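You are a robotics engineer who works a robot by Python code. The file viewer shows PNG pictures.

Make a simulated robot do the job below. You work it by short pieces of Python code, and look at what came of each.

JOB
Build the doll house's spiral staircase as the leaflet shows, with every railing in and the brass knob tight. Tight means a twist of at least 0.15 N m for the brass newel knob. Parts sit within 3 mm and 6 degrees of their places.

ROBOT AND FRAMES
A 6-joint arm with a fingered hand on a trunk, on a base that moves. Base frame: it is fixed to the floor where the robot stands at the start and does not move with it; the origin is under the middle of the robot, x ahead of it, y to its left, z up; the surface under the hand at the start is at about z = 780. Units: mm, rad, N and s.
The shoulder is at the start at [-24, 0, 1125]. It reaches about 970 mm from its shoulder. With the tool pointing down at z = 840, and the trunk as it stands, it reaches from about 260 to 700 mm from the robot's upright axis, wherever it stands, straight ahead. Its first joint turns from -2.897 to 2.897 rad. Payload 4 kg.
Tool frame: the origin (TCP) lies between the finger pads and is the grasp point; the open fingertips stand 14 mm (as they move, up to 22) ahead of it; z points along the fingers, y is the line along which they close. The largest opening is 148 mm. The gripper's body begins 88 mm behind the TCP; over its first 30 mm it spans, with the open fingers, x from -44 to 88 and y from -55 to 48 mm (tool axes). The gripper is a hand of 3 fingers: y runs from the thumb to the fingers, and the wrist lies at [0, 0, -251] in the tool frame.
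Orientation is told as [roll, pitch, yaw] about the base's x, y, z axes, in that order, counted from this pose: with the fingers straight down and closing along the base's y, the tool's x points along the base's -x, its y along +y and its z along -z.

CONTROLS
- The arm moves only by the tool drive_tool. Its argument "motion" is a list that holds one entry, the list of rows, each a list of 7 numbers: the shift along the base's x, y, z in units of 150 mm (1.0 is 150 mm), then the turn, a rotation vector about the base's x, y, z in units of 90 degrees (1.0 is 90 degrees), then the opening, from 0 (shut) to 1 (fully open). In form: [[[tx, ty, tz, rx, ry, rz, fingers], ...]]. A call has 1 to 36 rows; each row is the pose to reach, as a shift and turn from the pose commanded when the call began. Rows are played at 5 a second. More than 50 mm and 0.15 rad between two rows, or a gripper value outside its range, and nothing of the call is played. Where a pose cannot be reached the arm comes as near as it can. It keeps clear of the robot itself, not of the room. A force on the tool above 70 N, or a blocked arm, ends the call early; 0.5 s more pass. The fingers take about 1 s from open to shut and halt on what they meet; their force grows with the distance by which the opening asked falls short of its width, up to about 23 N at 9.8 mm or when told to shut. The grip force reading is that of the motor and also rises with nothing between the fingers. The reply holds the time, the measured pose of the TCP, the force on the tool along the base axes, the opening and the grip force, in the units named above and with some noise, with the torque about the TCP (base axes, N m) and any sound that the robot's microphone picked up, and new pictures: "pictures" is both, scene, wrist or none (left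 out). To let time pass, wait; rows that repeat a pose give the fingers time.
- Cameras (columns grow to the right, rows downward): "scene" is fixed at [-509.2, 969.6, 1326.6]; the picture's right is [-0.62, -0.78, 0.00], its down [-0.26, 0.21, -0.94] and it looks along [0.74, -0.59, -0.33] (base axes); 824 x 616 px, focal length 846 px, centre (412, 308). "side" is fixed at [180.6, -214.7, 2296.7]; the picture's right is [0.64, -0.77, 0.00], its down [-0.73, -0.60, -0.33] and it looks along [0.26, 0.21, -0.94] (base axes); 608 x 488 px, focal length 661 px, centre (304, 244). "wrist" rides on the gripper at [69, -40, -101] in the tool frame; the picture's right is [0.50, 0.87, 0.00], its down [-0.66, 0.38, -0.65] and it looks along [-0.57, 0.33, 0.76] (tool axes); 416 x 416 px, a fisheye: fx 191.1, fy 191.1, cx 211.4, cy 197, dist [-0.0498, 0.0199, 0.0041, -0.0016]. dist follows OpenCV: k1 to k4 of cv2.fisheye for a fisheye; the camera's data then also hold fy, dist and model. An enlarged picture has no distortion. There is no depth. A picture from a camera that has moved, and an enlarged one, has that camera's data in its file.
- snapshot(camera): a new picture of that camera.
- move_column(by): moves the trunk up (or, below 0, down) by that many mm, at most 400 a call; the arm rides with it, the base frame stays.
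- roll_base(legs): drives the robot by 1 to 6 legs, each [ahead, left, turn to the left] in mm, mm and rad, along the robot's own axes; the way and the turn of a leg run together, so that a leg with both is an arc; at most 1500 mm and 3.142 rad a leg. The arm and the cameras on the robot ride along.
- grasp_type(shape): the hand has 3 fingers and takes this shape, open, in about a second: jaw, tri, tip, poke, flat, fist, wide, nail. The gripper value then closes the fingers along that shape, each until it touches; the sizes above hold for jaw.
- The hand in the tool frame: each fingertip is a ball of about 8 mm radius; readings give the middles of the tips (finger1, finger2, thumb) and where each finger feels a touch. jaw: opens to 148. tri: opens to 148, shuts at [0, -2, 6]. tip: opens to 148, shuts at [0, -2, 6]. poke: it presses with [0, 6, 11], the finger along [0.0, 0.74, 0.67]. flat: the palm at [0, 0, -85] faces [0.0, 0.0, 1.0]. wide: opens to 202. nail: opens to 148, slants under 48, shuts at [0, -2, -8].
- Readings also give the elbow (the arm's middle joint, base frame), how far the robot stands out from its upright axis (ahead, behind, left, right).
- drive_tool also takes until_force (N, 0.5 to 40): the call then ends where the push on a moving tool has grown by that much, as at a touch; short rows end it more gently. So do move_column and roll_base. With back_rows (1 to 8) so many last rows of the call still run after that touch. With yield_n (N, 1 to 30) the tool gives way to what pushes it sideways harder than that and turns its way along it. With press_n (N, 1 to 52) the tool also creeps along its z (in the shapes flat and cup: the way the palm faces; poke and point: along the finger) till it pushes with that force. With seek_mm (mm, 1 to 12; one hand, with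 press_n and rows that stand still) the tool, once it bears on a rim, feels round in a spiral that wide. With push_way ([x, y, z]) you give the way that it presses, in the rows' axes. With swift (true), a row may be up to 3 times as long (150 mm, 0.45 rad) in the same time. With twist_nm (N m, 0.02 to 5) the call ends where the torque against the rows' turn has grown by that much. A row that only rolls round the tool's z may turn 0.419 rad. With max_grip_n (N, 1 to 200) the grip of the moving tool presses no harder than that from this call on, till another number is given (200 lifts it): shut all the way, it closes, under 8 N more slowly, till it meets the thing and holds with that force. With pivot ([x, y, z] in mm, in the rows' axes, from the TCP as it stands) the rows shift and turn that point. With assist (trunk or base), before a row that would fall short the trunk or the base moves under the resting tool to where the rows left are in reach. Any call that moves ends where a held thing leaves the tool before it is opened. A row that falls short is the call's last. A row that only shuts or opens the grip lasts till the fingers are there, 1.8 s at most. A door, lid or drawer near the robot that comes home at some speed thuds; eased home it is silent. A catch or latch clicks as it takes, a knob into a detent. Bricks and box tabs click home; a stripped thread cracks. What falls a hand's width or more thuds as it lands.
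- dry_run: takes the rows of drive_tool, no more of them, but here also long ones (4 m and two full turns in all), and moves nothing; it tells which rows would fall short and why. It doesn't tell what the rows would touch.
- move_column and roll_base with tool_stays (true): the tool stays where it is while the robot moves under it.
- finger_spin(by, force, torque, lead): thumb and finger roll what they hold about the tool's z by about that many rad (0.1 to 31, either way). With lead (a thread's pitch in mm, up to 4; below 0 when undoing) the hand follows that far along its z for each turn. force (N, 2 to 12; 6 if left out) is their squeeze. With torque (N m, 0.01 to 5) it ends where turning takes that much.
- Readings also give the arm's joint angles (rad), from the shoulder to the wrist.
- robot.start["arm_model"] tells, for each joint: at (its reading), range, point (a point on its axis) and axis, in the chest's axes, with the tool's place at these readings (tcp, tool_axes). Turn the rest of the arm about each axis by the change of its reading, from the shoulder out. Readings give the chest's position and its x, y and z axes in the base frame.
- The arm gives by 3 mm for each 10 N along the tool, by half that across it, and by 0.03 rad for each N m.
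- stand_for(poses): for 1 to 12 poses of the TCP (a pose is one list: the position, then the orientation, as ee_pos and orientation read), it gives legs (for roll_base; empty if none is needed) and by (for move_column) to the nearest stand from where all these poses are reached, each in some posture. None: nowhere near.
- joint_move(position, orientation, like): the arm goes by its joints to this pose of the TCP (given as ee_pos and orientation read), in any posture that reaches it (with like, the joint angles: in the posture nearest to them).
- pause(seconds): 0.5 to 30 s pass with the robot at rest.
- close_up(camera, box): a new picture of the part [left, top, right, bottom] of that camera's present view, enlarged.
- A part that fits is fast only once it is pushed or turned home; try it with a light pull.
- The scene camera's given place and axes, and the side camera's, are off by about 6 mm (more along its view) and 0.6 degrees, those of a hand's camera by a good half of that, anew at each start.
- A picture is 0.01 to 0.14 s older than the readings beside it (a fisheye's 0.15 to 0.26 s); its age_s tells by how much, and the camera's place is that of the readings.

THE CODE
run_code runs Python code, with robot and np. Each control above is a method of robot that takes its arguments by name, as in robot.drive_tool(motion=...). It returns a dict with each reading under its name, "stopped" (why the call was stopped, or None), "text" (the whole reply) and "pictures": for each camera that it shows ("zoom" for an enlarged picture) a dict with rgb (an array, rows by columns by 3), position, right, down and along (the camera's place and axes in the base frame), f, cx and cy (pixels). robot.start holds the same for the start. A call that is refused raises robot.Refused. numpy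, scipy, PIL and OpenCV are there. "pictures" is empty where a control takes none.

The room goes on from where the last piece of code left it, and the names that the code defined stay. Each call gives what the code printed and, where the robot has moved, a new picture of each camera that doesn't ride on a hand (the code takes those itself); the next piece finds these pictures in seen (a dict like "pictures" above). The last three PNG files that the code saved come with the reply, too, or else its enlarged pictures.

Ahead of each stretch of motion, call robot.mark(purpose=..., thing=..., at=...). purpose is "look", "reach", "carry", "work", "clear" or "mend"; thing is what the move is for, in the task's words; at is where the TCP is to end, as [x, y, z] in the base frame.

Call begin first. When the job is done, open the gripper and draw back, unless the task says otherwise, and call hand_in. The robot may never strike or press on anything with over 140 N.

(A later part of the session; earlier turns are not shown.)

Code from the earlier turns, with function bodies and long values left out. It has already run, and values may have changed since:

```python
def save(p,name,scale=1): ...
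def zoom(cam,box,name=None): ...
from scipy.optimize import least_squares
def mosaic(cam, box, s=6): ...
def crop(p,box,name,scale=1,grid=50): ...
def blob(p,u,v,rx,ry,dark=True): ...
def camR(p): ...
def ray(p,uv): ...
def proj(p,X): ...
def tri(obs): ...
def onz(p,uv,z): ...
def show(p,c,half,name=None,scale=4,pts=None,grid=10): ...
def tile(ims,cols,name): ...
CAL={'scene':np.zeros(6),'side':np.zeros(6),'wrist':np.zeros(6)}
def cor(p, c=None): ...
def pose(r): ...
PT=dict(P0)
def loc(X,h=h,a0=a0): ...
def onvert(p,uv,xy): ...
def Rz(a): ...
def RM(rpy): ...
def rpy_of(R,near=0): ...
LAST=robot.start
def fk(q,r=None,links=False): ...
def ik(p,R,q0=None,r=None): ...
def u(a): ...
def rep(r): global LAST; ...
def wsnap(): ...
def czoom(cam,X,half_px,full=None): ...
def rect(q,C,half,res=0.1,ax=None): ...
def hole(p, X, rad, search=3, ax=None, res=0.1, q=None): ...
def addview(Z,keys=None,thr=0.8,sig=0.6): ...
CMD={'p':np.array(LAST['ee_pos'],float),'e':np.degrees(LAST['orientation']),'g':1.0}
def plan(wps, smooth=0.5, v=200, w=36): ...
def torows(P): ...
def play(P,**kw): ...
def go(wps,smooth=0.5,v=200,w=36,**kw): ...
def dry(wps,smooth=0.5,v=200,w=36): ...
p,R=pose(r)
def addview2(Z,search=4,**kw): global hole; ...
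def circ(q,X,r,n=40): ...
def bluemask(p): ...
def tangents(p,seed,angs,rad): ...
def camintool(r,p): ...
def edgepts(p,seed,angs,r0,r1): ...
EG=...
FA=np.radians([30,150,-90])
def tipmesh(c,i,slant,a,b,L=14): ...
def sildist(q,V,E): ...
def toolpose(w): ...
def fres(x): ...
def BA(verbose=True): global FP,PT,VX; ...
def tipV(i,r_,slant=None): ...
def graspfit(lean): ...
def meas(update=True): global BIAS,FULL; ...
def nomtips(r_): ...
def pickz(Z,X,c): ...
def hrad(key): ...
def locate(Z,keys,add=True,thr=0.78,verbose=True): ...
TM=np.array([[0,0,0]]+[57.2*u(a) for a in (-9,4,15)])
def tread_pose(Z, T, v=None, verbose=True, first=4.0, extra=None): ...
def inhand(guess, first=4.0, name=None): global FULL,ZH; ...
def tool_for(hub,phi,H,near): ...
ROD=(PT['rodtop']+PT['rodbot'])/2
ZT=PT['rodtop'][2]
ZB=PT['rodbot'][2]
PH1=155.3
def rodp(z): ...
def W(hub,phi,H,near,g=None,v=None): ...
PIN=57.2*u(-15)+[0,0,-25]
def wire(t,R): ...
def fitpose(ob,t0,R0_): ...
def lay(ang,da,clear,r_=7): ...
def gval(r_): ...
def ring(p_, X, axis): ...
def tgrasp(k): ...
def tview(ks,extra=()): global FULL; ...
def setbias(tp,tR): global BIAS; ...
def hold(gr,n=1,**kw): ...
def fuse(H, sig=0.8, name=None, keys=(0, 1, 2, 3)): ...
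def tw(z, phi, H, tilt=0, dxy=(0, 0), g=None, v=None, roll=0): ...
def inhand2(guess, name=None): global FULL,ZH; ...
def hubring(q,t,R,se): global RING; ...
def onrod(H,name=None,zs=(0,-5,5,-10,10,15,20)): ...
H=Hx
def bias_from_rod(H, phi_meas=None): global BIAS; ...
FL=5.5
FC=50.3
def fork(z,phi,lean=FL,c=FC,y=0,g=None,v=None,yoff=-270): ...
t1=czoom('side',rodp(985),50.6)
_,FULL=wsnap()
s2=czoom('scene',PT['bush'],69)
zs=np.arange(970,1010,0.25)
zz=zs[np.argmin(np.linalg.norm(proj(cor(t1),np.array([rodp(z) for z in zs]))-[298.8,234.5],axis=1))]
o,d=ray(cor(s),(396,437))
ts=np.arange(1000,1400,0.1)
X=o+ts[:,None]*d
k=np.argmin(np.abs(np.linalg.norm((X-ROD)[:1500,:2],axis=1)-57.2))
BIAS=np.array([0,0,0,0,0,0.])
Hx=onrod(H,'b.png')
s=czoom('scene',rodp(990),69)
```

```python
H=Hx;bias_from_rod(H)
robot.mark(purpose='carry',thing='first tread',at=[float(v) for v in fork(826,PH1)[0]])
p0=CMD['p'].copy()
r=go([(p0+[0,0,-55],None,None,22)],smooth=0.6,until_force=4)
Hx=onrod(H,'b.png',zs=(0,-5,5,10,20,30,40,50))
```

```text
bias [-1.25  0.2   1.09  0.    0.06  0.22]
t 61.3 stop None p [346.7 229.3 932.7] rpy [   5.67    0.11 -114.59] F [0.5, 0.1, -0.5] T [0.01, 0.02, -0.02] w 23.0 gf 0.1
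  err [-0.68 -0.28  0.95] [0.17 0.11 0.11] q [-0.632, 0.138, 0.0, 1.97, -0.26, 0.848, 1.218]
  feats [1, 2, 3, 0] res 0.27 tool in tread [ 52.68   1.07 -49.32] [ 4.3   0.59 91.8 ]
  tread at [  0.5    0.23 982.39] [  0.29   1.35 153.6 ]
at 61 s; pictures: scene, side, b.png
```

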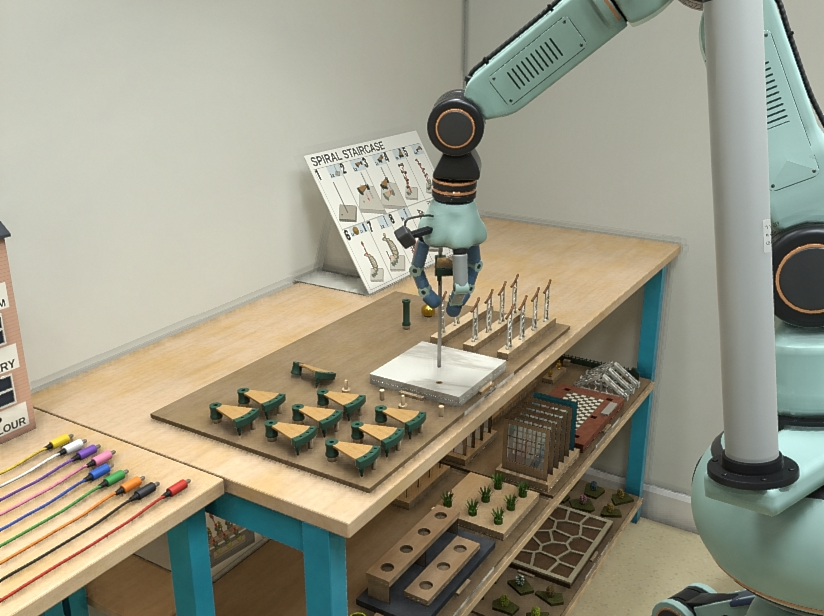

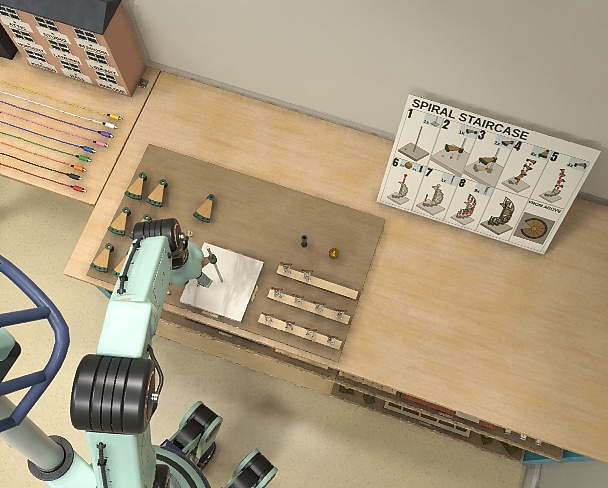

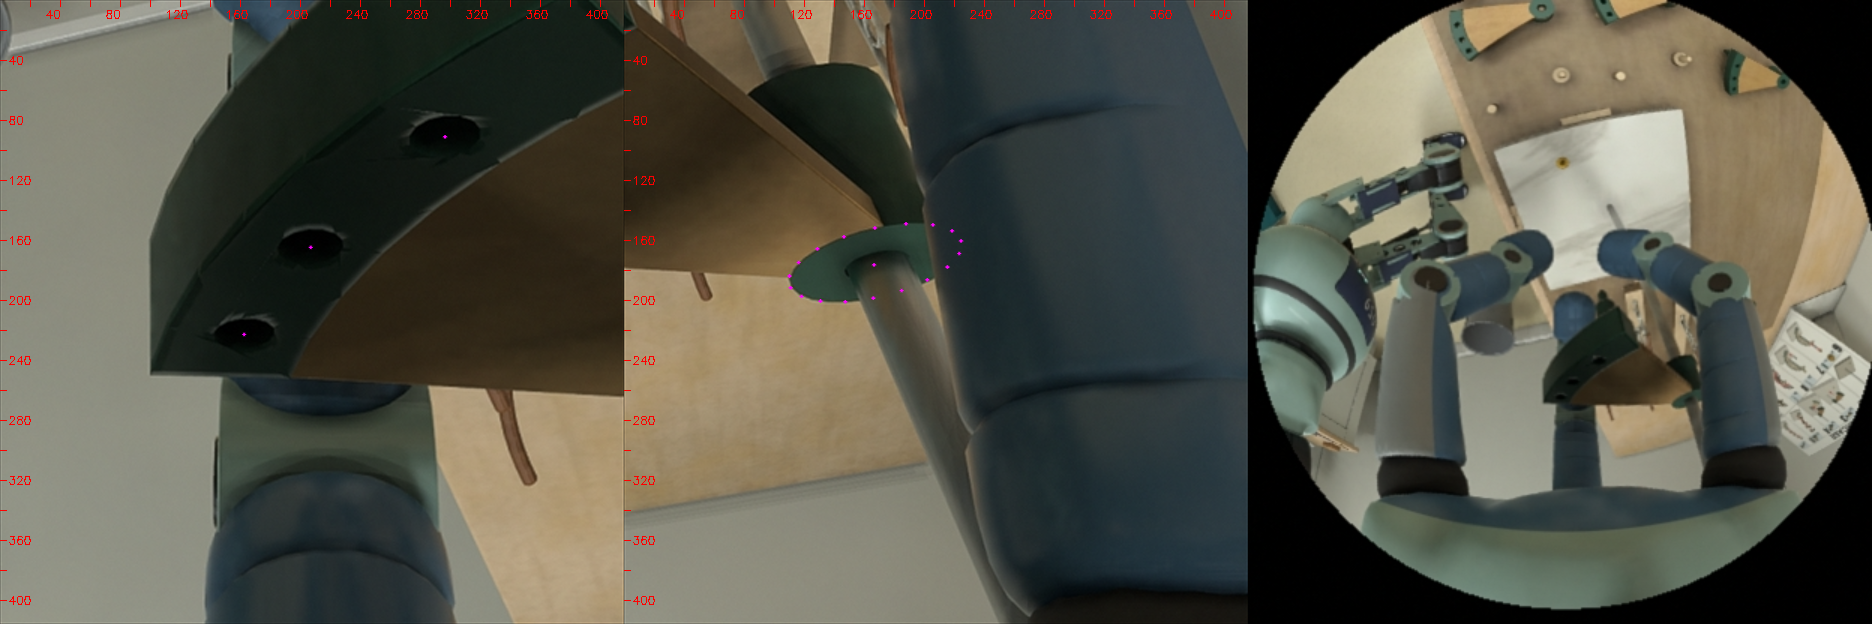

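```python
H=Hx
_,FULL=wsnap();tp,tR=toolpose(FULL);q=cor(FULL)
def disc(uv,i,w):
    o,d=ray(q,uv);o=tR.T@(o-tp);d=tR.T@d
    er=np.array([np.cos(FA[i]),np.sin(FA[i]),0]);et=np.array([-np.sin(FA[i]),np.cos(FA[i]),0]);et*=np.sign(et@o)
    X=o+d*(w-o@et)/(d@et);return np.array([X@er,X[2]])
data={82:(2.5,(236,345),(206,457),(850,349),(891,460)),32.3:(2,(315,326),(201,366),(579,310),(667,368)),30.5:(2.5,(398,410),(261,460),(718,391),(828,461)),20:(2.5,(439,426),(304,466),(676,405),(789,468)),7:(2.5,(501,449),(382,489),(621,433),(723,494))}
for w in (9,10.5):
    print('w',w)
    for r_,(sc_,a,b,c,d) in data.items():
        A,B,C,D=disc(np.array(a)/sc_,2,w),disc(np.array(b)/sc_,2,w),disc(np.array(c)/sc_,0,w),disc(np.array(d)/sc_,0,w)
        print(r_,'distal',A,C,'knuckle',B,D,'len',np.linalg.norm(A-B).round(1),np.linalg.norm(C-D).round(1),'tip-distal',np.linalg.norm((A+C)/2-[r_,6.1]).round(1))
s=czoom('scene',tp+[0,0,45],69);show(s,(412,308),(412,308),'c.png',1.8,None,20);SH=s
```

```text
w 9
82 distal [ 78.55 -18.45] [ 78.1  -18.37] knuckle [ 66.68 -49.18] [ 66.76 -49.97] len 32.9 33.6 tip-distal 24.8
32.3 distal [ 41.59 -16.59] [ 48.05 -12.75] knuckle [ 60.06 -45.25] [ 57.93 -44.56] len 34.1 33.3 tip-distal 24.3
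30.5 distal [ 40.57 -16.8 ] [ 46.51 -13.08] knuckle [ 58.39 -44.87] [ 56.94 -44.22] len 33.2 32.8 tip-distal 24.8
20 distal [ 31.4  -16.09] [ 36.79 -11.5 ] knuckle [ 51.52 -42.19] [ 50.19 -41.95] len 33.0 33.3 tip-distal 24.4
7 distal [ 17.04 -14.41] [ 23.24 -12.69] knuckle [ 37.98 -39.96] [ 37.73 -41.28] len 33.0 32.1 tip-distal 23.6
w 10.5
82 distal [ 77.52 -20.63] [ 76.98 -20.41] knuckle [ 65.98 -50.52] [ 65.92 -51.19] len 32.0 32.7 tip-distal 27.0
32.3 distal [ 41.58 -18.83] [ 47.7  -14.93] knuckle [ 59.54 -46.69] [ 57.33 -45.93] len 33.2 32.5 tip-distal 26.1
30.5 distal [ 40.59 -19.03] [ 46.2  -15.26] knuckle [ 57.92 -46.32] [ 56.36 -45.59] len 32.3 32.0 tip-distal 26.6
20 distal [ 31.68 -18.34] [ 36.73 -13.71] knuckle [ 51.24 -43.72] [ 49.79 -43.38] len 32.0 32.4 tip-distal 26.3
7 distal [ 17.7  -16.71] [ 23.52 -14.87] knuckle [ 38.07 -41.55] [ 37.64 -42.73] len 32.1 31.2 tip-distal 25.8
at 61 s; pictures: c.png
```

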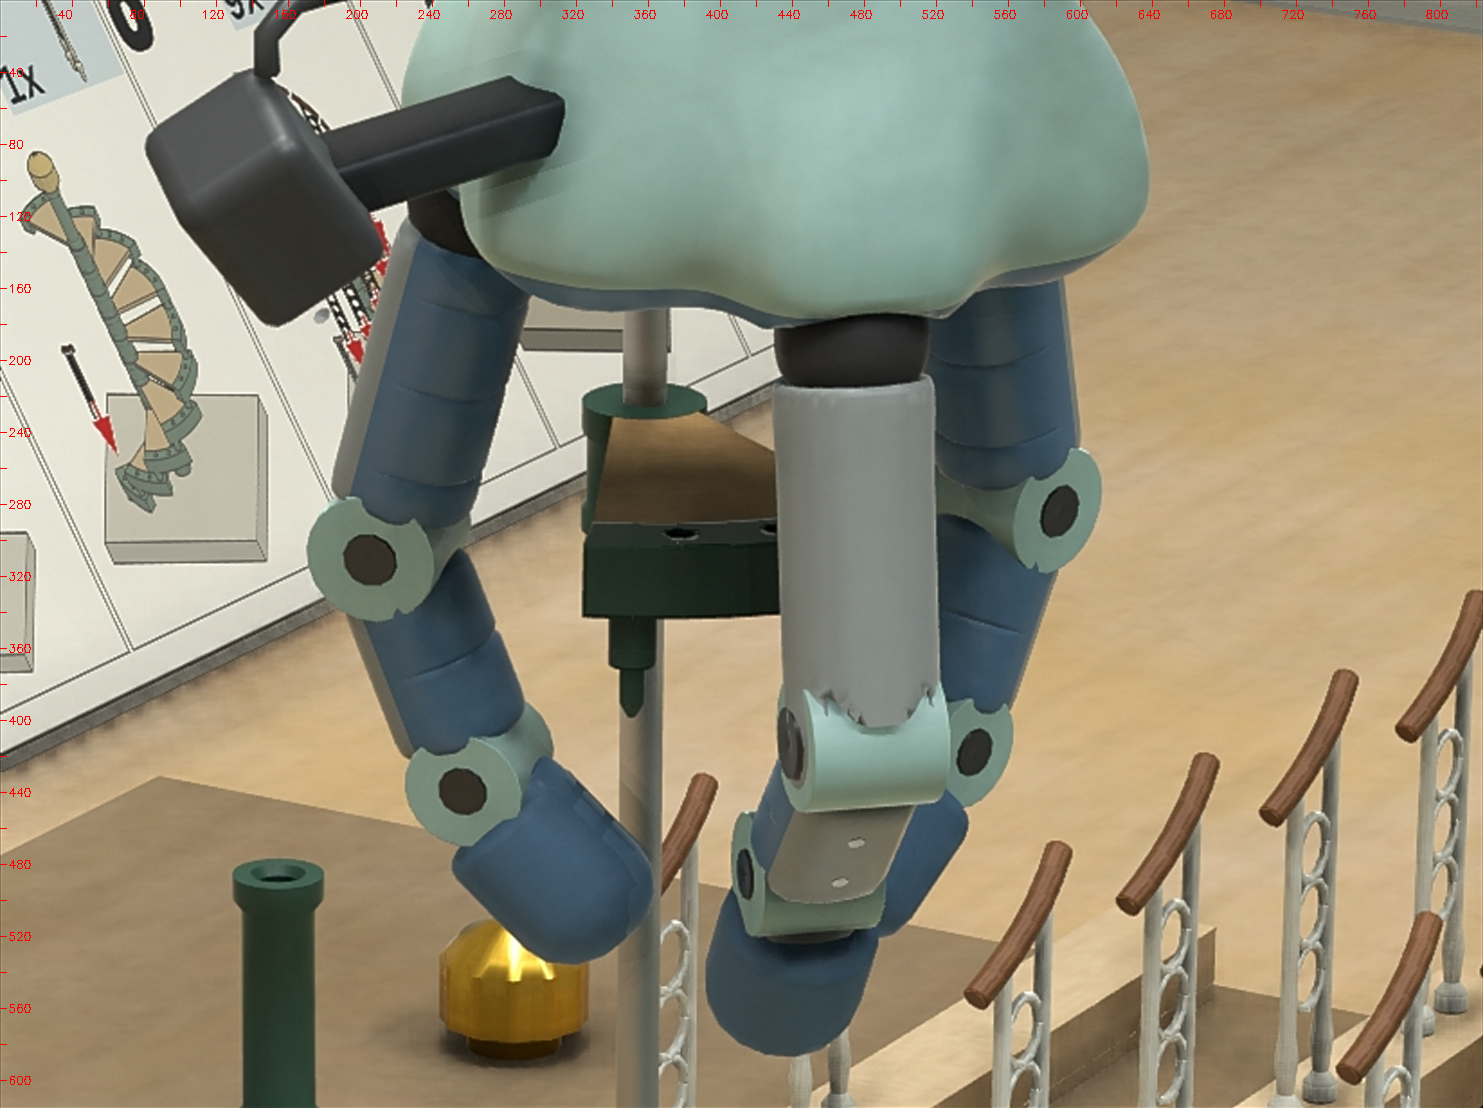

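```python
w_=EG[0][0];tp2,tR2=toolpose(cor(w_,VX[2]))
def fres(x):
    out=[]
    for p_,i,E in EG:
        k=int(i==2);er=np.array([np.cos(FA[i]),np.sin(FA[i]),0])
        c=(32.35+x[3*k])*er+[x[8],x[9],x[3*k+1]]
        V=tipmesh(c,i,x[3*k+2],x[6],x[7])@tR2.T+tp2
        q=cor(p_,CAL[p_['cam']]+(VX[2] if p_['cam']=='wrist' else 0));out.append(sildist(q,V,E)*np.dot(tp2+tR2@c-q['position'],q['along'])/q['f'])
    return np.concatenate(out)
sf=least_squares(fres,[2.5,5.5,.6,2.5,4.2,.3,10.3,8.7,0,0],loss='soft_l1',f_scale=0.15);print(sf.x,np.degrees(sf.x[[2,5]]),np.median(np.abs(sf.fun)),np.percentile(np.abs(sf.fun),90))
for k,i in ((0,0),(1,2)):
    er=np.array([np.cos(FA[i]),np.sin(FA[i]),0]);V=tipmesh((32.35+sf.x[3*k])*er+[0,0,sf.x[3*k+1]],i,sf.x[3*k+2],*sf.x[6:8]);j=np.argmin(V@er);print('innermost r',(V@er)[j]-32.35,'z',V[j,2],'lowest',V[:,2].max())
```

```text
[ 2.35  5.15  0.75  2.99  3.75  0.42 10.37  9.06  0.12  0.13] [42.85 23.93] 0.10113580520053927 0.2578241691483266
innermost r -7.434610138628802 z 4.164073459018784 lowest 14.82516192700782
innermost r -7.164778428570294 z 3.361619368251214 lowest 13.028002577010064
at 61 s; pictures: none, as the robot has not moved
```

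```python
def tipV(i,r_):
    er=np.array([np.cos(FA[i]),np.sin(FA[i]),0])
    return tipmesh((r_+(3.0 if i==2 else 2.35))*er+[0,0,3.75 if i==2 else 5.15],i,0.42 if i==2 else 0.75,10.37,9.06)
def tipsurf(i,r_,n=1):
    er=np.array([np.cos(FA[i]),np.sin(FA[i]),0]);et=np.array([-np.sin(FA[i]),np.cos(FA[i]),0]);ez=np.array([0,0,1.]);sl=0.42 if i==2 else 0.75
    c=(r_+(3.0 if i==2 else 2.35))*er+[0,0,3.75 if i==2 else 5.15];ax=np.cos(sl)*ez-np.sin(sl)*er;nn=np.cos(sl)*er+np.sin(sl)*ez
    t=np.linspace(0,2*np.pi,72*n,endpoint=False);ring=np.cos(t)[:,None]*nn+np.sin(t)[:,None]*et
    return np.concatenate([c-L*ax+10.37*ring for L in np.arange(0.7/n,14,0.7/n)]+[c+9.06*np.sin(h)*ax+10.37*np.cos(h)*ring for h in np.linspace(0,np.pi/2,20*n)])
def joints(i,r_):
    er=np.array([np.cos(FA[i]),np.sin(FA[i]),0]);rs=[7,20,31,82]
    D=([17.3,31.5,41,78.2],[-15,-16.5,-17,-19]) if i==2 else ([23.3,36.8,47,77.7],[-12.5,-11.5,-13,-19])
    K=([38,51,58,66.5],[-41,-42.5,-45,-50])
    return [np.interp(r_,rs,A[0])*er+[0,0,np.interp(r_,rs,A[1])] for A in (D,K)]+[36*er+[0,0,-88]]
def spheres(r_):
    # the rest of the hand as spheres (centre, radius), tool frame
    S=[]
    for i in range(3):
        ri=r_ if np.isscalar(r_) else r_[i]
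        d,k,b=joints(i,ri);et=np.array([-np.sin(FA[i]),np.cos(FA[i]),0])
        S+=[(d+(k-d)*t,8.7) for t in np.linspace(0,1,6)]+[(k+(b-k)*t,9.7) for t in np.linspace(0,1,8)]+[(k+sg*4*et,9) for sg in(1,-1)]
    S+=[(np.array([38*np.cos(a),38*np.sin(a),z]),10) for a in np.radians(np.arange(0,360,10)) for z in(-95,-105)]+[(np.array([0,0,-95.]),10)]+[(np.array([20*np.cos(a),20*np.sin(a),-95]),10) for a in np.radians(np.arange(0,360,30))]
    S+=[(np.array([0,0,z]),rr) for z,rr in((-125,40),(-145,34),(-165,34),(-195,43),(-251,52))]
    S+=[(np.array([75,-43,-112.]),21),(np.array([52,-30,-108.]),10)]
    return np.array([s_[0] for s_ in S]),np.array([s_[1] for s_ in S])
def sd_prism(d2,z,z0,z1):
    dz=np.maximum(z0-z,z-z1);return np.minimum(np.maximum(d2,dz),0)+np.hypot(np.maximum(d2,0),np.maximum(dz,0))
def sd_tread(P,parts=False):
    x,y,z=P[...,0],np.abs(P[...,1]),P[...,2];r_=np.hypot(x,y)
    hub=sd_prism(r_-8.45,z,-18,0)
    de=(y-5.8)*0.958-(x-6.2)*0.287;do=r_-62
    two=lambda a,b:np.minimum(np.maximum(a,b),0)+np.hypot(np.maximum(a,0),np.maximum(b,0))
    wood=sd_prism(two(de,np.maximum(do,6.2-x)),z,-3,0);rim=sd_prism(two(de,np.maximum(do,np.where(x>0,52.5-r_,60))),z,-9,0)
    pin=sd_prism(np.hypot(P[...,0]-PIN[0],P[...,1]-PIN[1])-np.where(z>-18,3.3,1.7),z,-25,-9)
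    return (hub,wood,rim,pin) if parts else np.minimum(np.minimum(hub,wood),np.minimum(rim,pin))
for pos,e_ in (((50.49,0.68,-10.42),(5.55,-0.14,90.35)),((51.49,0.29,-10.78),(6.54,0.56,90.18))):
    print([sd_tread(tipsurf(i,20)@RM(e_).T+pos).min().round(2) for i in range(3)])
for pos,e_,rs_ in (((50.13,1.17,1.29),(3.77,0.35,90.25),(26.1,23.6,18.7)),):
    print('grip',[sd_tread(tipsurf(i,rs_[i])@RM(e_).T+pos).min().round(2) for i in range(3)])
def report(pos,R,r_,rodtop=230):
    out=[]
    for i in range(3):
        V=tipsurf(i,r_)@R.T+pos;d=sd_tread(V);j=np.argmin(d)
        out.append((i,'gap',d[j].round(2),'at',V[j].round(1),'rod',(np.hypot(V[:,0],V[:,1])[V[:,2]>0].min()-3).round(2) if (V[:,2]>0).any() else None,'low',V[:,2].min().round(1)))
    C,rad=spheres(r_);C=C@R.T+pos;d=np.hypot(np.hypot(C[:,0],C[:,1]),np.maximum(C[:,2]-rodtop,0))-rad-3
    for o in out: print(' ',*o)
    print('  rod clearance: fingers',d[:48].min().round(1),'body',d[48:].min().round(1))
def smin(d,k=0.1): return d.min()-k*np.log(np.exp(-(d-d.min())/k).sum())*0.3
def pushfit(x0,A=1,B=2,C_=0,xA=2.0,sgn=1):
    def f(x):
        R=RM(x[3:6]);V=[tipsurf(i,x[6])@R.T+x[:3] for i in range(3)];T=nomtips(x[6])@R.T+x[:3]
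        Cs,rad=spheres(x[6]);Cs=Cs@R.T+x[:3];d=np.hypot(Cs[:,0],Cs[:,1])-rad-3
        VA=V[A][V[A][:,2]>0]
        return [smin(sd_tread(V[A]))+0.3,smin(np.hypot(VA[:,0],VA[:,1]))-3-0.7,smin(sd_tread(V[B]))-0.2,smin(sd_tread(V[C_]))-0.2,
                0.5*(V[B][:,2].min()+16),0.3*(V[C_][:,2].min()+14.5),0.1*(T[A][0]-xA),0.5*min(d[48:].min()-6,0),0.5*min(d[:48].min()-1.5,0)]
    s_=least_squares(f,x0,diff_step=None,x_scale=1,jac='3-point',method='trf',max_nfev=60);print(s_.x,s_.fun);report(s_.x[:3],RM(s_.x[3:6]),s_.x[6]);return s_.x
PX=pushfit([32.7,6,5,8,12,135,30])
```

```text
[np.float64(-0.42), np.float64(0.31), np.float64(2.87)]
[np.float64(-0.49), np.float64(0.17), np.float64(4.03)]
grip [np.float64(-1.29), np.float64(-1.43), np.float64(-0.55)]
Traceback (most recent call last):
  File "code63", line 57, in <module>
    PX=pushfit([32.7,6,5,8,12,135,30])
  File "code63", line 56, in pushfit
    s_=least_squares(f,x0,diff_step=None,x_scale=1,jac='3-point',method='trf',max_nfev=60);print(s_.x,s_.fun);report(s_.x[:3],RM(s_.x[3:6]),s_.x[6]);return s_.x
  File "code63", line 54, in f
    return [smin(sd_tread(V[A]))+0.3,smin(np.hypot(VA[:,0],VA[:,1]))-3-0.7,smin(sd_tread(V[B]))-0.2,smin(sd_tread(V[C_]))-0.2,
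                                     ~~~~^^^^^^^^^^^^^^^^^^^^^^^^^^^
  File "code63", line 48, in smin
    def smin(d,k=0.1): return d.min()-k*np.log(np.exp(-(d-d.min())/k).sum())*0.3
                              ~~~~~^^
ValueError: zero-size array to reduction operation minimum which has no identity
at 61 s; pictures: none, as the robot has not moved
```

```python
PX=pushfit([32.7,6,7,7.3,-13,135,30])
R=RM(PX[3:6]);print('tips',nomtips(PX[6])@R.T+PX[:3],'lean',np.degrees(np.arccos(-R[2,2])),np.degrees(np.arctan2(-R[1,2],-R[0,2])))
for xa in (-2,5):
    x=pushfit(PX,xA=xa);R=RM(x[3:6]);print('tips',nomtips(x[6])@R.T+x[:3],'lean',np.degrees(np.arccos(-R[2,2])),np.degrees(np.arctan2(-R[1,2],-R[0,2])))
```

```text
Traceback (most recent call last):
  File "code64", line 2, in <module>
    PX=pushfit([32.7,6,7,7.3,-13,135,30])
  File "code63", line 56, in pushfit
    s_=least_squares(f,x0,diff_step=None,x_scale=1,jac='3-point',method='trf',max_nfev=60);print(s_.x,s_.fun);report(s_.x[:3],RM(s_.x[3:6]),s_.x[6]);return s_.x
  File "code63", line 54, in f
    return [smin(sd_tread(V[A]))+0.3,smin(np.hypot(VA[:,0],VA[:,1]))-3-0.7,smin(sd_tread(V[B]))-0.2,smin(sd_tread(V[C_]))-0.2,
                                     ~~~~^^^^^^^^^^^^^^^^^^^^^^^^^^^
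  File "code63", line 48, in smin
    def smin(d,k=0.1): return d.min()-k*np.log(np.exp(-(d-d.min())/k).sum())*0.3
                              ~~~~~^^
ValueError: zero-size array to reduction operation minimum which has no identity
at 61 s; pictures: none, as the robot has not moved
```

```python
def pushfit(x0,A=1,B=2,C_=0,xA=2.0,lowB=-16,lowC=-14.5,gap=0.2,rodgap=0.7):
    x0=np.array(x0,float)
    def f(dx):
        x=x0+dx
        R=RM(x[3:6]);V=[tipsurf(i,x[6])@R.T+x[:3] for i in range(3)];T=nomtips(x[6])@R.T+x[:3]
        Cs,rad=spheres(x[6]);Cs=Cs@R.T+x[:3];d=np.hypot(Cs[:,0],Cs[:,1])-rad-3
        return np.r_[smin(sd_tread(V[A]))+0.1,smin(np.hypot(V[A][:,0],V[A][:,1]))-3-rodgap,smin(sd_tread(V[B]))-gap,smin(sd_tread(V[C_]))-gap,
                0.5*(V[B][:,2].min()-lowB),0.3*(V[C_][:,2].min()-lowC),0.1*(T[A][0]-xA),0.5*min(d[48:].min()-6,0),0.5*min(d[:48].min()-1.5,0),dx*0.01]
    s_=least_squares(f,np.zeros(7),max_nfev=80);x=x0+s_.x;print(x,s_.fun[:9]);report(x[:3],RM(x[3:6]),x[6])
    R=RM(x[3:6]);print('  tips',(nomtips(x[6])@R.T+x[:3]).round(1).tolist(),'lean',np.degrees(np.arccos(-R[2,2])).round(1),np.degrees(np.arctan2(-R[1,2],-R[0,2])).round(0))
    return x
PX=pushfit([32.7,6,7,7.3,-13,135,30])
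for xa in (-2,5): x=pushfit(PX,xA=xa)
```

```text
[ 33.91   6.     3.34  10.3  -11.66 135.49  32.36] [ 0. -0. -0. -0.  0. -0. -0.  0.  0.]
  0 gap 0.24 at [ 45.5 -17.8  -2.8] rod 38.02 low -14.5
  1 gap -0.07 at [ 0.1  8.4 -0.1] rod 0.75 low -1.9
  2 gap 0.24 at [58.1 21.6 -6.7] rod 53.74 low -16.0
  rod clearance: fingers 4.6 body 9.9
  tips [[41.1, -24.9, -5.4], [2.0, 13.6, 6.0], [53.8, 29.6, -8.2]] lean 15.5 -3.0
[ 28.31   5.84   3.27  10.96 -12.38 134.93  30.09] [ 0.01 -0.    0.    0.   -0.01 -0.01  0.06 -0.01  0.  ]
  0 gap 0.24 at [ 39.  -15.9  -2.9] rod 31.49 low -14.5
  1 gap -0.06 at [-2.2  8.  -0.1] rod 0.75 low -2.0
  2 gap 0.27 at [52.5 20.  -6.1] rod 46.73 low -16.0
  rod clearance: fingers 3.7 body 6.0
  tips [[34.5, -23.0, -5.4], [-1.4, 13.1, 5.8], [46.6, 27.7, -8.2]] lean 16.5 -3.0
[ 37.4    5.43   3.33  10.13 -11.46 135.28  32.89] [ 0.  0. -0. -0.  0. -0. -0.  0.  0.]
  0 gap 0.26 at [ 49.2 -19.   -3.9] rod 41.58 low -14.5
  1 gap -0.06 at [ 2.2  7.9 -0.1] rod 0.76 low -1.9
  2 gap 0.24 at [58.4 21.5 -6.2] rod 57.1 low -16.0
  rod clearance: fingers 4.0 body 12.9
  tips [[44.7, -26.0, -5.4], [5.0, 13.2, 5.9], [57.8, 29.3, -8.2]] lean 15.2 -3.0
at 61 s; pictures: none, as the robot has not moved
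```

```python
bias_from_rod(H)
def pushw(ztop,phi,dl=(0,0,0),r_=None,v=None,X=None):
    X=PX if X is None else X
    w=(rodp(ztop)+Rz(phi)@(X[:3]+dl)-BIAS[:3],np.array([X[3],X[4],X[5]+phi-360])-BIAS[3:],gval(X[6] if r_ is None else r_))
    return w if v is None else w+(v,)
def check(P,treads,verbose=True,sub=2,bias=None):
    # least clearance of the hand to the rod, the listed treads (z top, phi) and the base along planned rows
    bias=BIAS if bias is None else bias
    Q=np.r_[[np.r_[CMD['p'],CMD['e'],CMD['g']]],P];out=[]
    for k in range(1,len(Q)):
        m=[1e9]*3
        for t in np.arange(1,sub+1)/sub:
            s_=Q[k-1]+(Q[k]-Q[k-1])*t;R=RM(s_[3:6]+bias[3:]);p=s_[:3]+bias[:3];r_=s_[6]*74+8
            V=np.concatenate([tipsurf(i,r_)[::7] for i in range(3)]);C,rad=spheres(r_)
            A=np.r_[V,C]@R.T+p;rad=np.r_[np.zeros(len(V)),rad]
            m[0]=min(m[0],(np.hypot(np.hypot(*(A-ROD)[:,:2].T),np.maximum(A[:,2]-ZT,0))-3-rad).min())
            for z,phi in treads: m[1]=min(m[1],(sd_tread((A-rodp(z))@Rz(phi))-rad).min())
            m[2]=min(m[2],(A[:,2]-rad).min()-ZB)
        out.append(m)
    out=np.array(out)
    if verbose: print('  rod',out[:,0].round(1));print('  tread',np.minimum(out[:,1],99).round(1));print('  base min',out[:,2].min().round(1))
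    return out
zt=982.4;ph=153.6
wps=[fork(945,ph+1,c=51.5,g=gval(34),v=40),fork(zt+22,ph+1,c=51,v=80),pushw(zt+19,ph+0.5,(0.5,1.5,0),r_=33.5)]
P=plan(wps,smooth=0.4);check(P,[(zt,ph)])
robot.mark(purpose='mend',thing='first tread',at=[float(v) for v in wps[-1][0]])
print(robot.dry_run(motion=[torows(P)])['text'])
```

```text
bias [-1.19  0.84  0.53  0.13  0.26  0.11]
  rod [10.2 10.   9.9 12.1 21.5 31.4 28.5 23.7 18.8 14.2  9.9  6.   3.4  2.6]
  tread [16.3 17.5 16.  11.4  6.5  7.3 12.6 15.  13.3 10.7  8.3  7.3  7.5  7.5]
  base min 110.0
every row is in reach
fingertips at the last pose, as now bent (base frame): [[364.0, 234.0, 997.0], [375.0, 203.0, 1004.0], [342.0, 208.0, 996.0]]
at 61 s; pictures: scene, side
```

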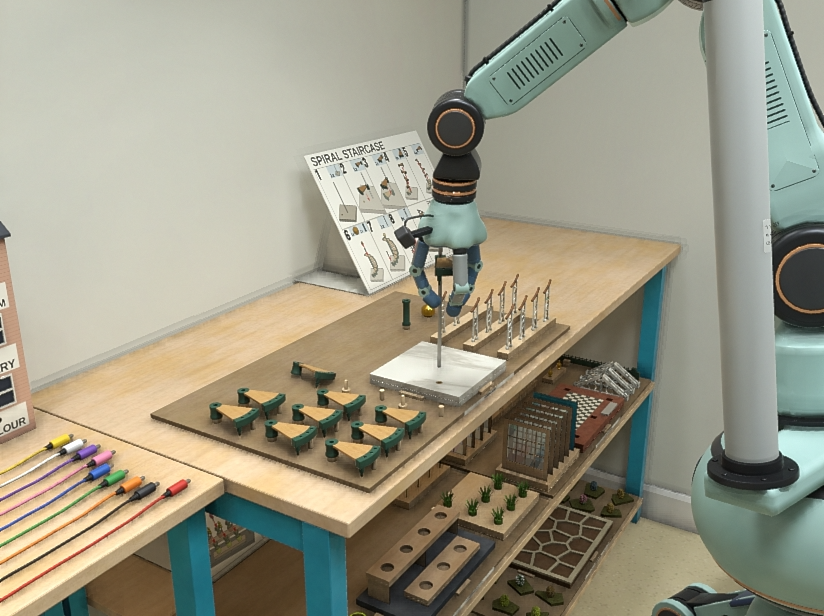

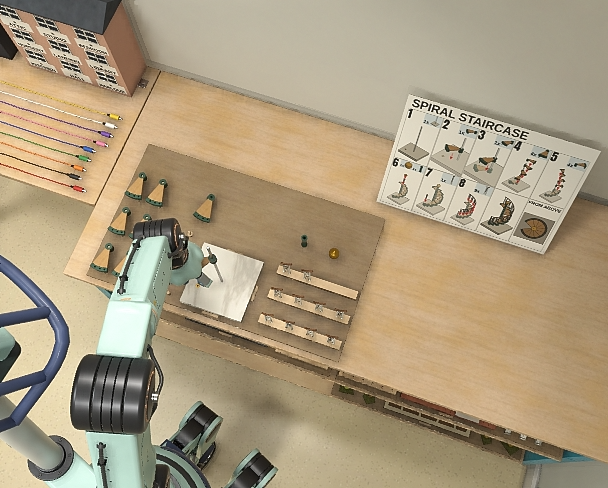

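```python
wps[-1]=pushw(zt+17,ph+0.5,(0.5,3,0),r_=33.5)
r=go(wps,smooth=0.5)
def guess_from_world(z,phi):
    tp,tR=toolpose(wsnap()[1]);return (tR.T@(rodp(z)-tp),tR.T@Rz(phi))
Hx=onrod(guess_from_world(zt,ph),'b.png')
s=czoom('scene',rodp(zt)+20*u(150),69);show(s,(412,308),(412,308),'c.png',1.5,None,20);
```

```text
t 64.7 stop None p [ 359.1  214.2 1002.6] rpy [ 10.43 -11.97 -70.36] F [0.0, 0.1, 0.2] T [0.01, 0.02, 0.02] w 50.5 gf 0.0
  err [-0.28 -0.45  0.39] [ 0.26 -0.06  0.16] q [-0.707, 0.024, 0.0, 1.936, -0.461, 0.983, 0.576]
  feats [1, 2, 3, 0] res 0.2 tool in tread [32.74  9.99 19.64] [  9.43 -10.75 135.53]
  tread at [ -0.46   0.63 983.69] [  0.2    1.6  154.35]
at 65 s; pictures: scene, side, b.png, c.png
```

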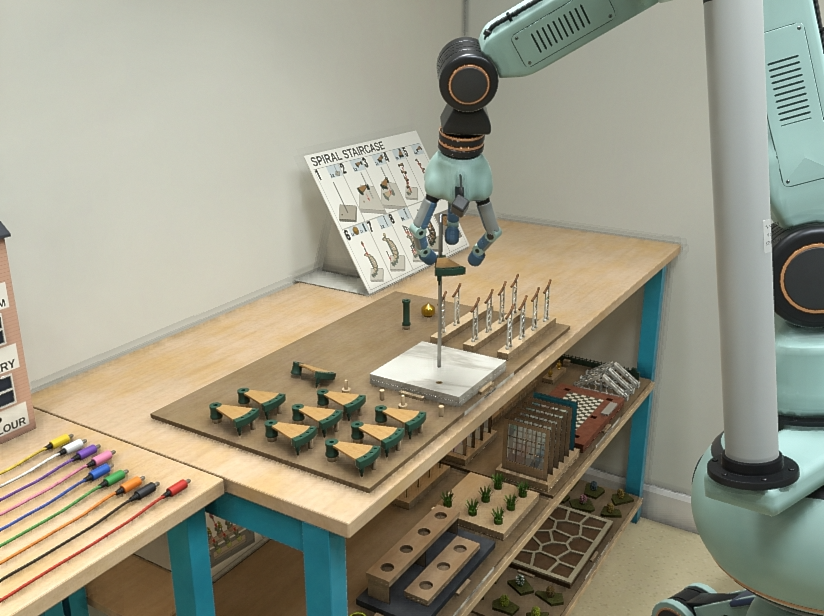

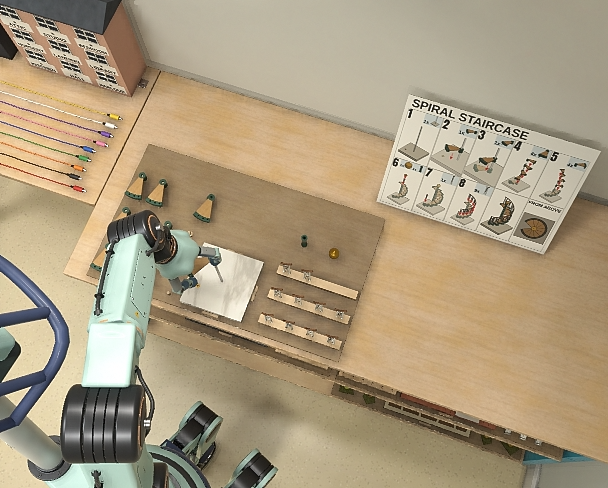

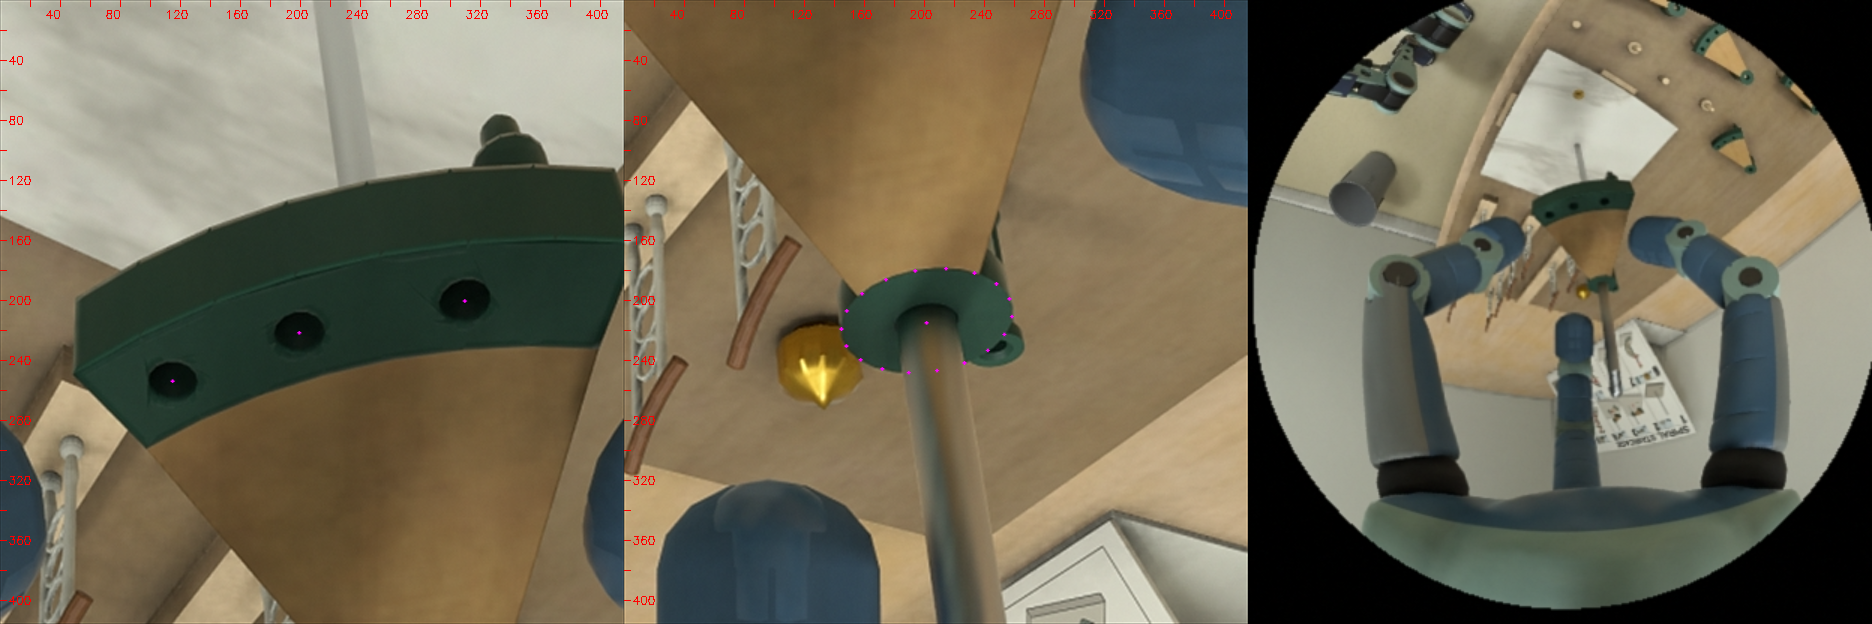

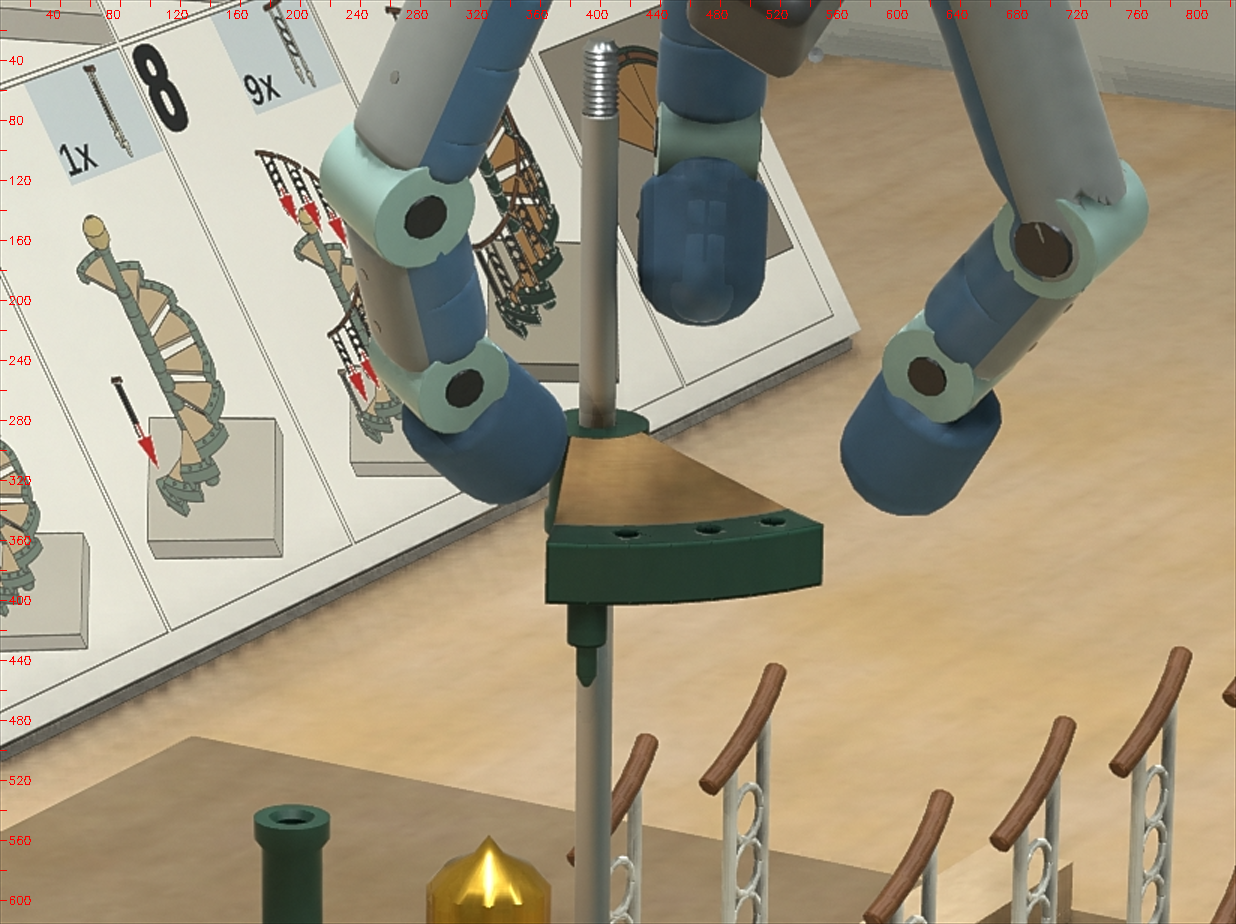

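```python
H=Hx;tp,tR=bias_from_rod(H);zt=(tp+tR@H[0])[2];print(zt)
PX2=pushfit(PX,gap=1.25)
PX2[6]=33.5
w1=pushw(zt+6,154.4,X=PX2,v=22);w2=pushw(zt-20,154.8,X=PX2,v=20)
P=plan([w1,w2],smooth=0.3);check(P,[(zt,154.35)])
r=play(P,until_force=4);print(r.get('touch'))
Hx=onrod(guess_from_world(zt-20,154.6),'b.png',zs=(0,-4,4,8,12,16,20))
if Hx is not None: report(-Hx[1].T@Hx[0],Hx[1].T,33.5)
s=czoom('scene',rodp(zt-20)+20*u(150),69);show(s,(412,308),(412,308),'c.png',1.5,None,20);
```

```text
bias [-0.81 -0.49  0.32  0.26 -0.11  0.2 ]
983.7646945291974
[ 35.58   5.75   3.34   9.82 -11.11 135.81  34.05] [ 0.  0. -0. -0. -0. -0. -0.  0.  0.]
  0 gap 1.31 at [ 48.5 -19.9  -4.4] rod 40.96 low -14.5
  1 gap -0.07 at [ 0.2  8.4 -0.1] rod 0.75 low -1.9
  2 gap 1.29 at [58.4 22.6 -6. ] rod 56.64 low -16.0
  rod clearance: fingers 4.4 body 10.3
  tips [[43.5, -26.8, -5.4], [2.0, 13.6, 6.0], [56.6, 30.6, -8.3]] lean 14.8 -2.0
  rod [4.5 2.9 1.4 0.8 0.8 0.8 0.8 0.8 0.8 0.8 0.8]
  tread [ 2.8  1.4  0.9  0.7 -0.2 -2.1 -3.6 -4.7 -4.7 -4.7 -4.7]
  base min 140.0
t 67.3 stop None p [358.8 219.  968.5] rpy [  9.74 -11.   -69.67] F [0.0, -0.4, 0.5] T [0.0, 0.02, 0.02] w 50.5 gf 0.1
  err [-0.45 -0.    1.71] [ 0.19  0.   -0.08] q [-0.691, 0.072, 0.0, 1.976, -0.459, 0.895, 0.586]
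None
tread not found
at 67 s; pictures: scene, side, c.png
```

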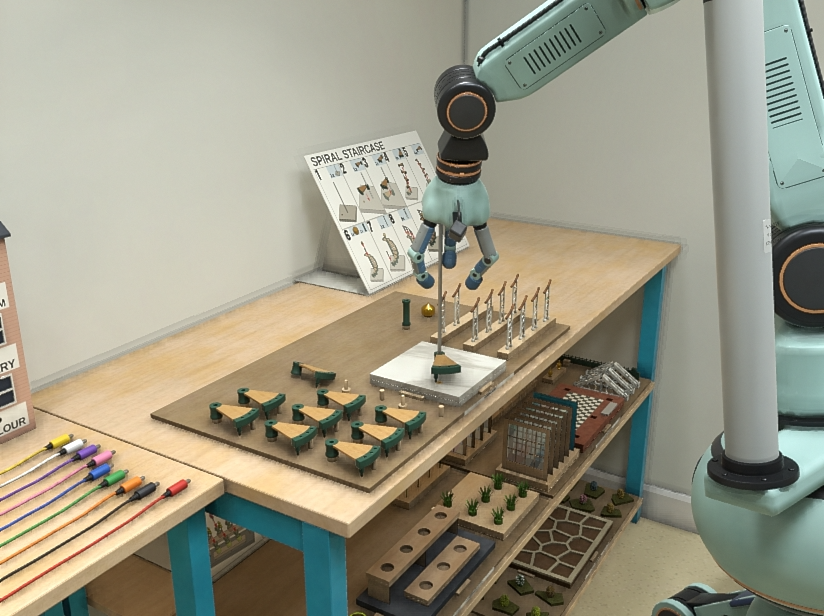

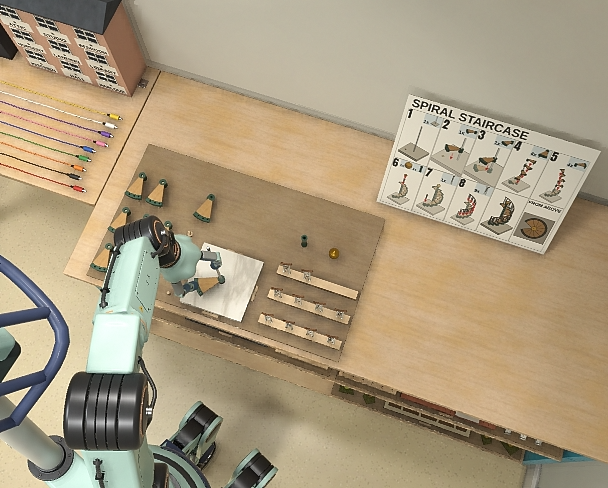

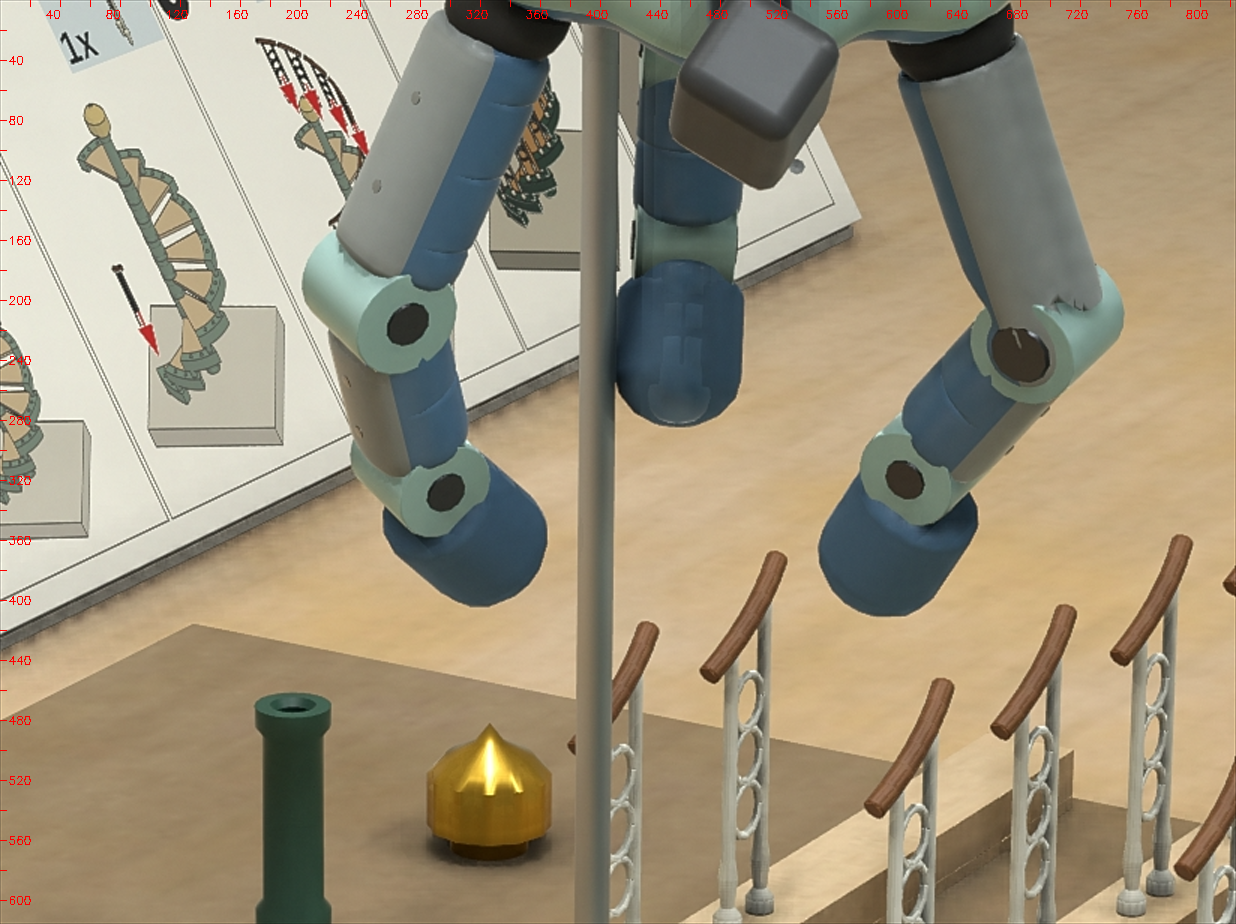

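```python
print(LAST['text'])
s=czoom('scene',rodp(815)+30*u(150),69);t1=czoom('side',rodp(826)+25*u(150),50.6)
show(s,(412,308),(206,154),'c.png',3.5,None,10)
Hx=onrod(guess_from_world(826,154.6),'b.png',zs=(0,4,8,12))
show(t1,(304,244),150,'a.png',3,proj(cor(t1),rodp(826)+TM@Rz(PH1).T),10);
```

```text
t: 67.3
ee_pos: [358.8, 219.0, 968.5]
orientation: [0.17, -0.192, -1.216]
force: [0.0, -0.4, 0.5]
torque: [0.0, 0.02, 0.02]
grip_width: 50.5
gripper_force: 0.1
shape: jaw
fingertips: [[27.9, 17.5, 5.8], [-28.9, 17.2, 6.6], [-0.9, -32.4, 5.8]]
joint angles: [-0.691, 0.072, 0.0, 1.976, -0.459, 0.895, 0.586]
elbow: [83.6, 39.5, 1379.9]
joints allow a turn about the tool's z of: [2.443, -3.491]
trunk travel left (down, up): [-176.0, 141.0]
robot x, y, heading: [-3.5, 1.8, -0.004]
stands out: [409.0, 313.0, 336.0, 260.0]
chest position: [-68.2, 0.3, 1031.3]
chest axes: [[0.9823, 0.0, -0.1872], [0.0, 1.0, 0.0], [0.1872, 0.0, 0.9823]]
stops so far: 1, the hardest at 78 N
  feats [1, 2, 3, 0] res 0.59 tool in tread [ 40.7    7.85 136.11] [ 11.16 -12.81 139.79]
  tread at [  0.53  -0.97 830.34] [ -0.05  -2.27 150.27]
at 67 s; pictures: c.png, b.png, a.png
```

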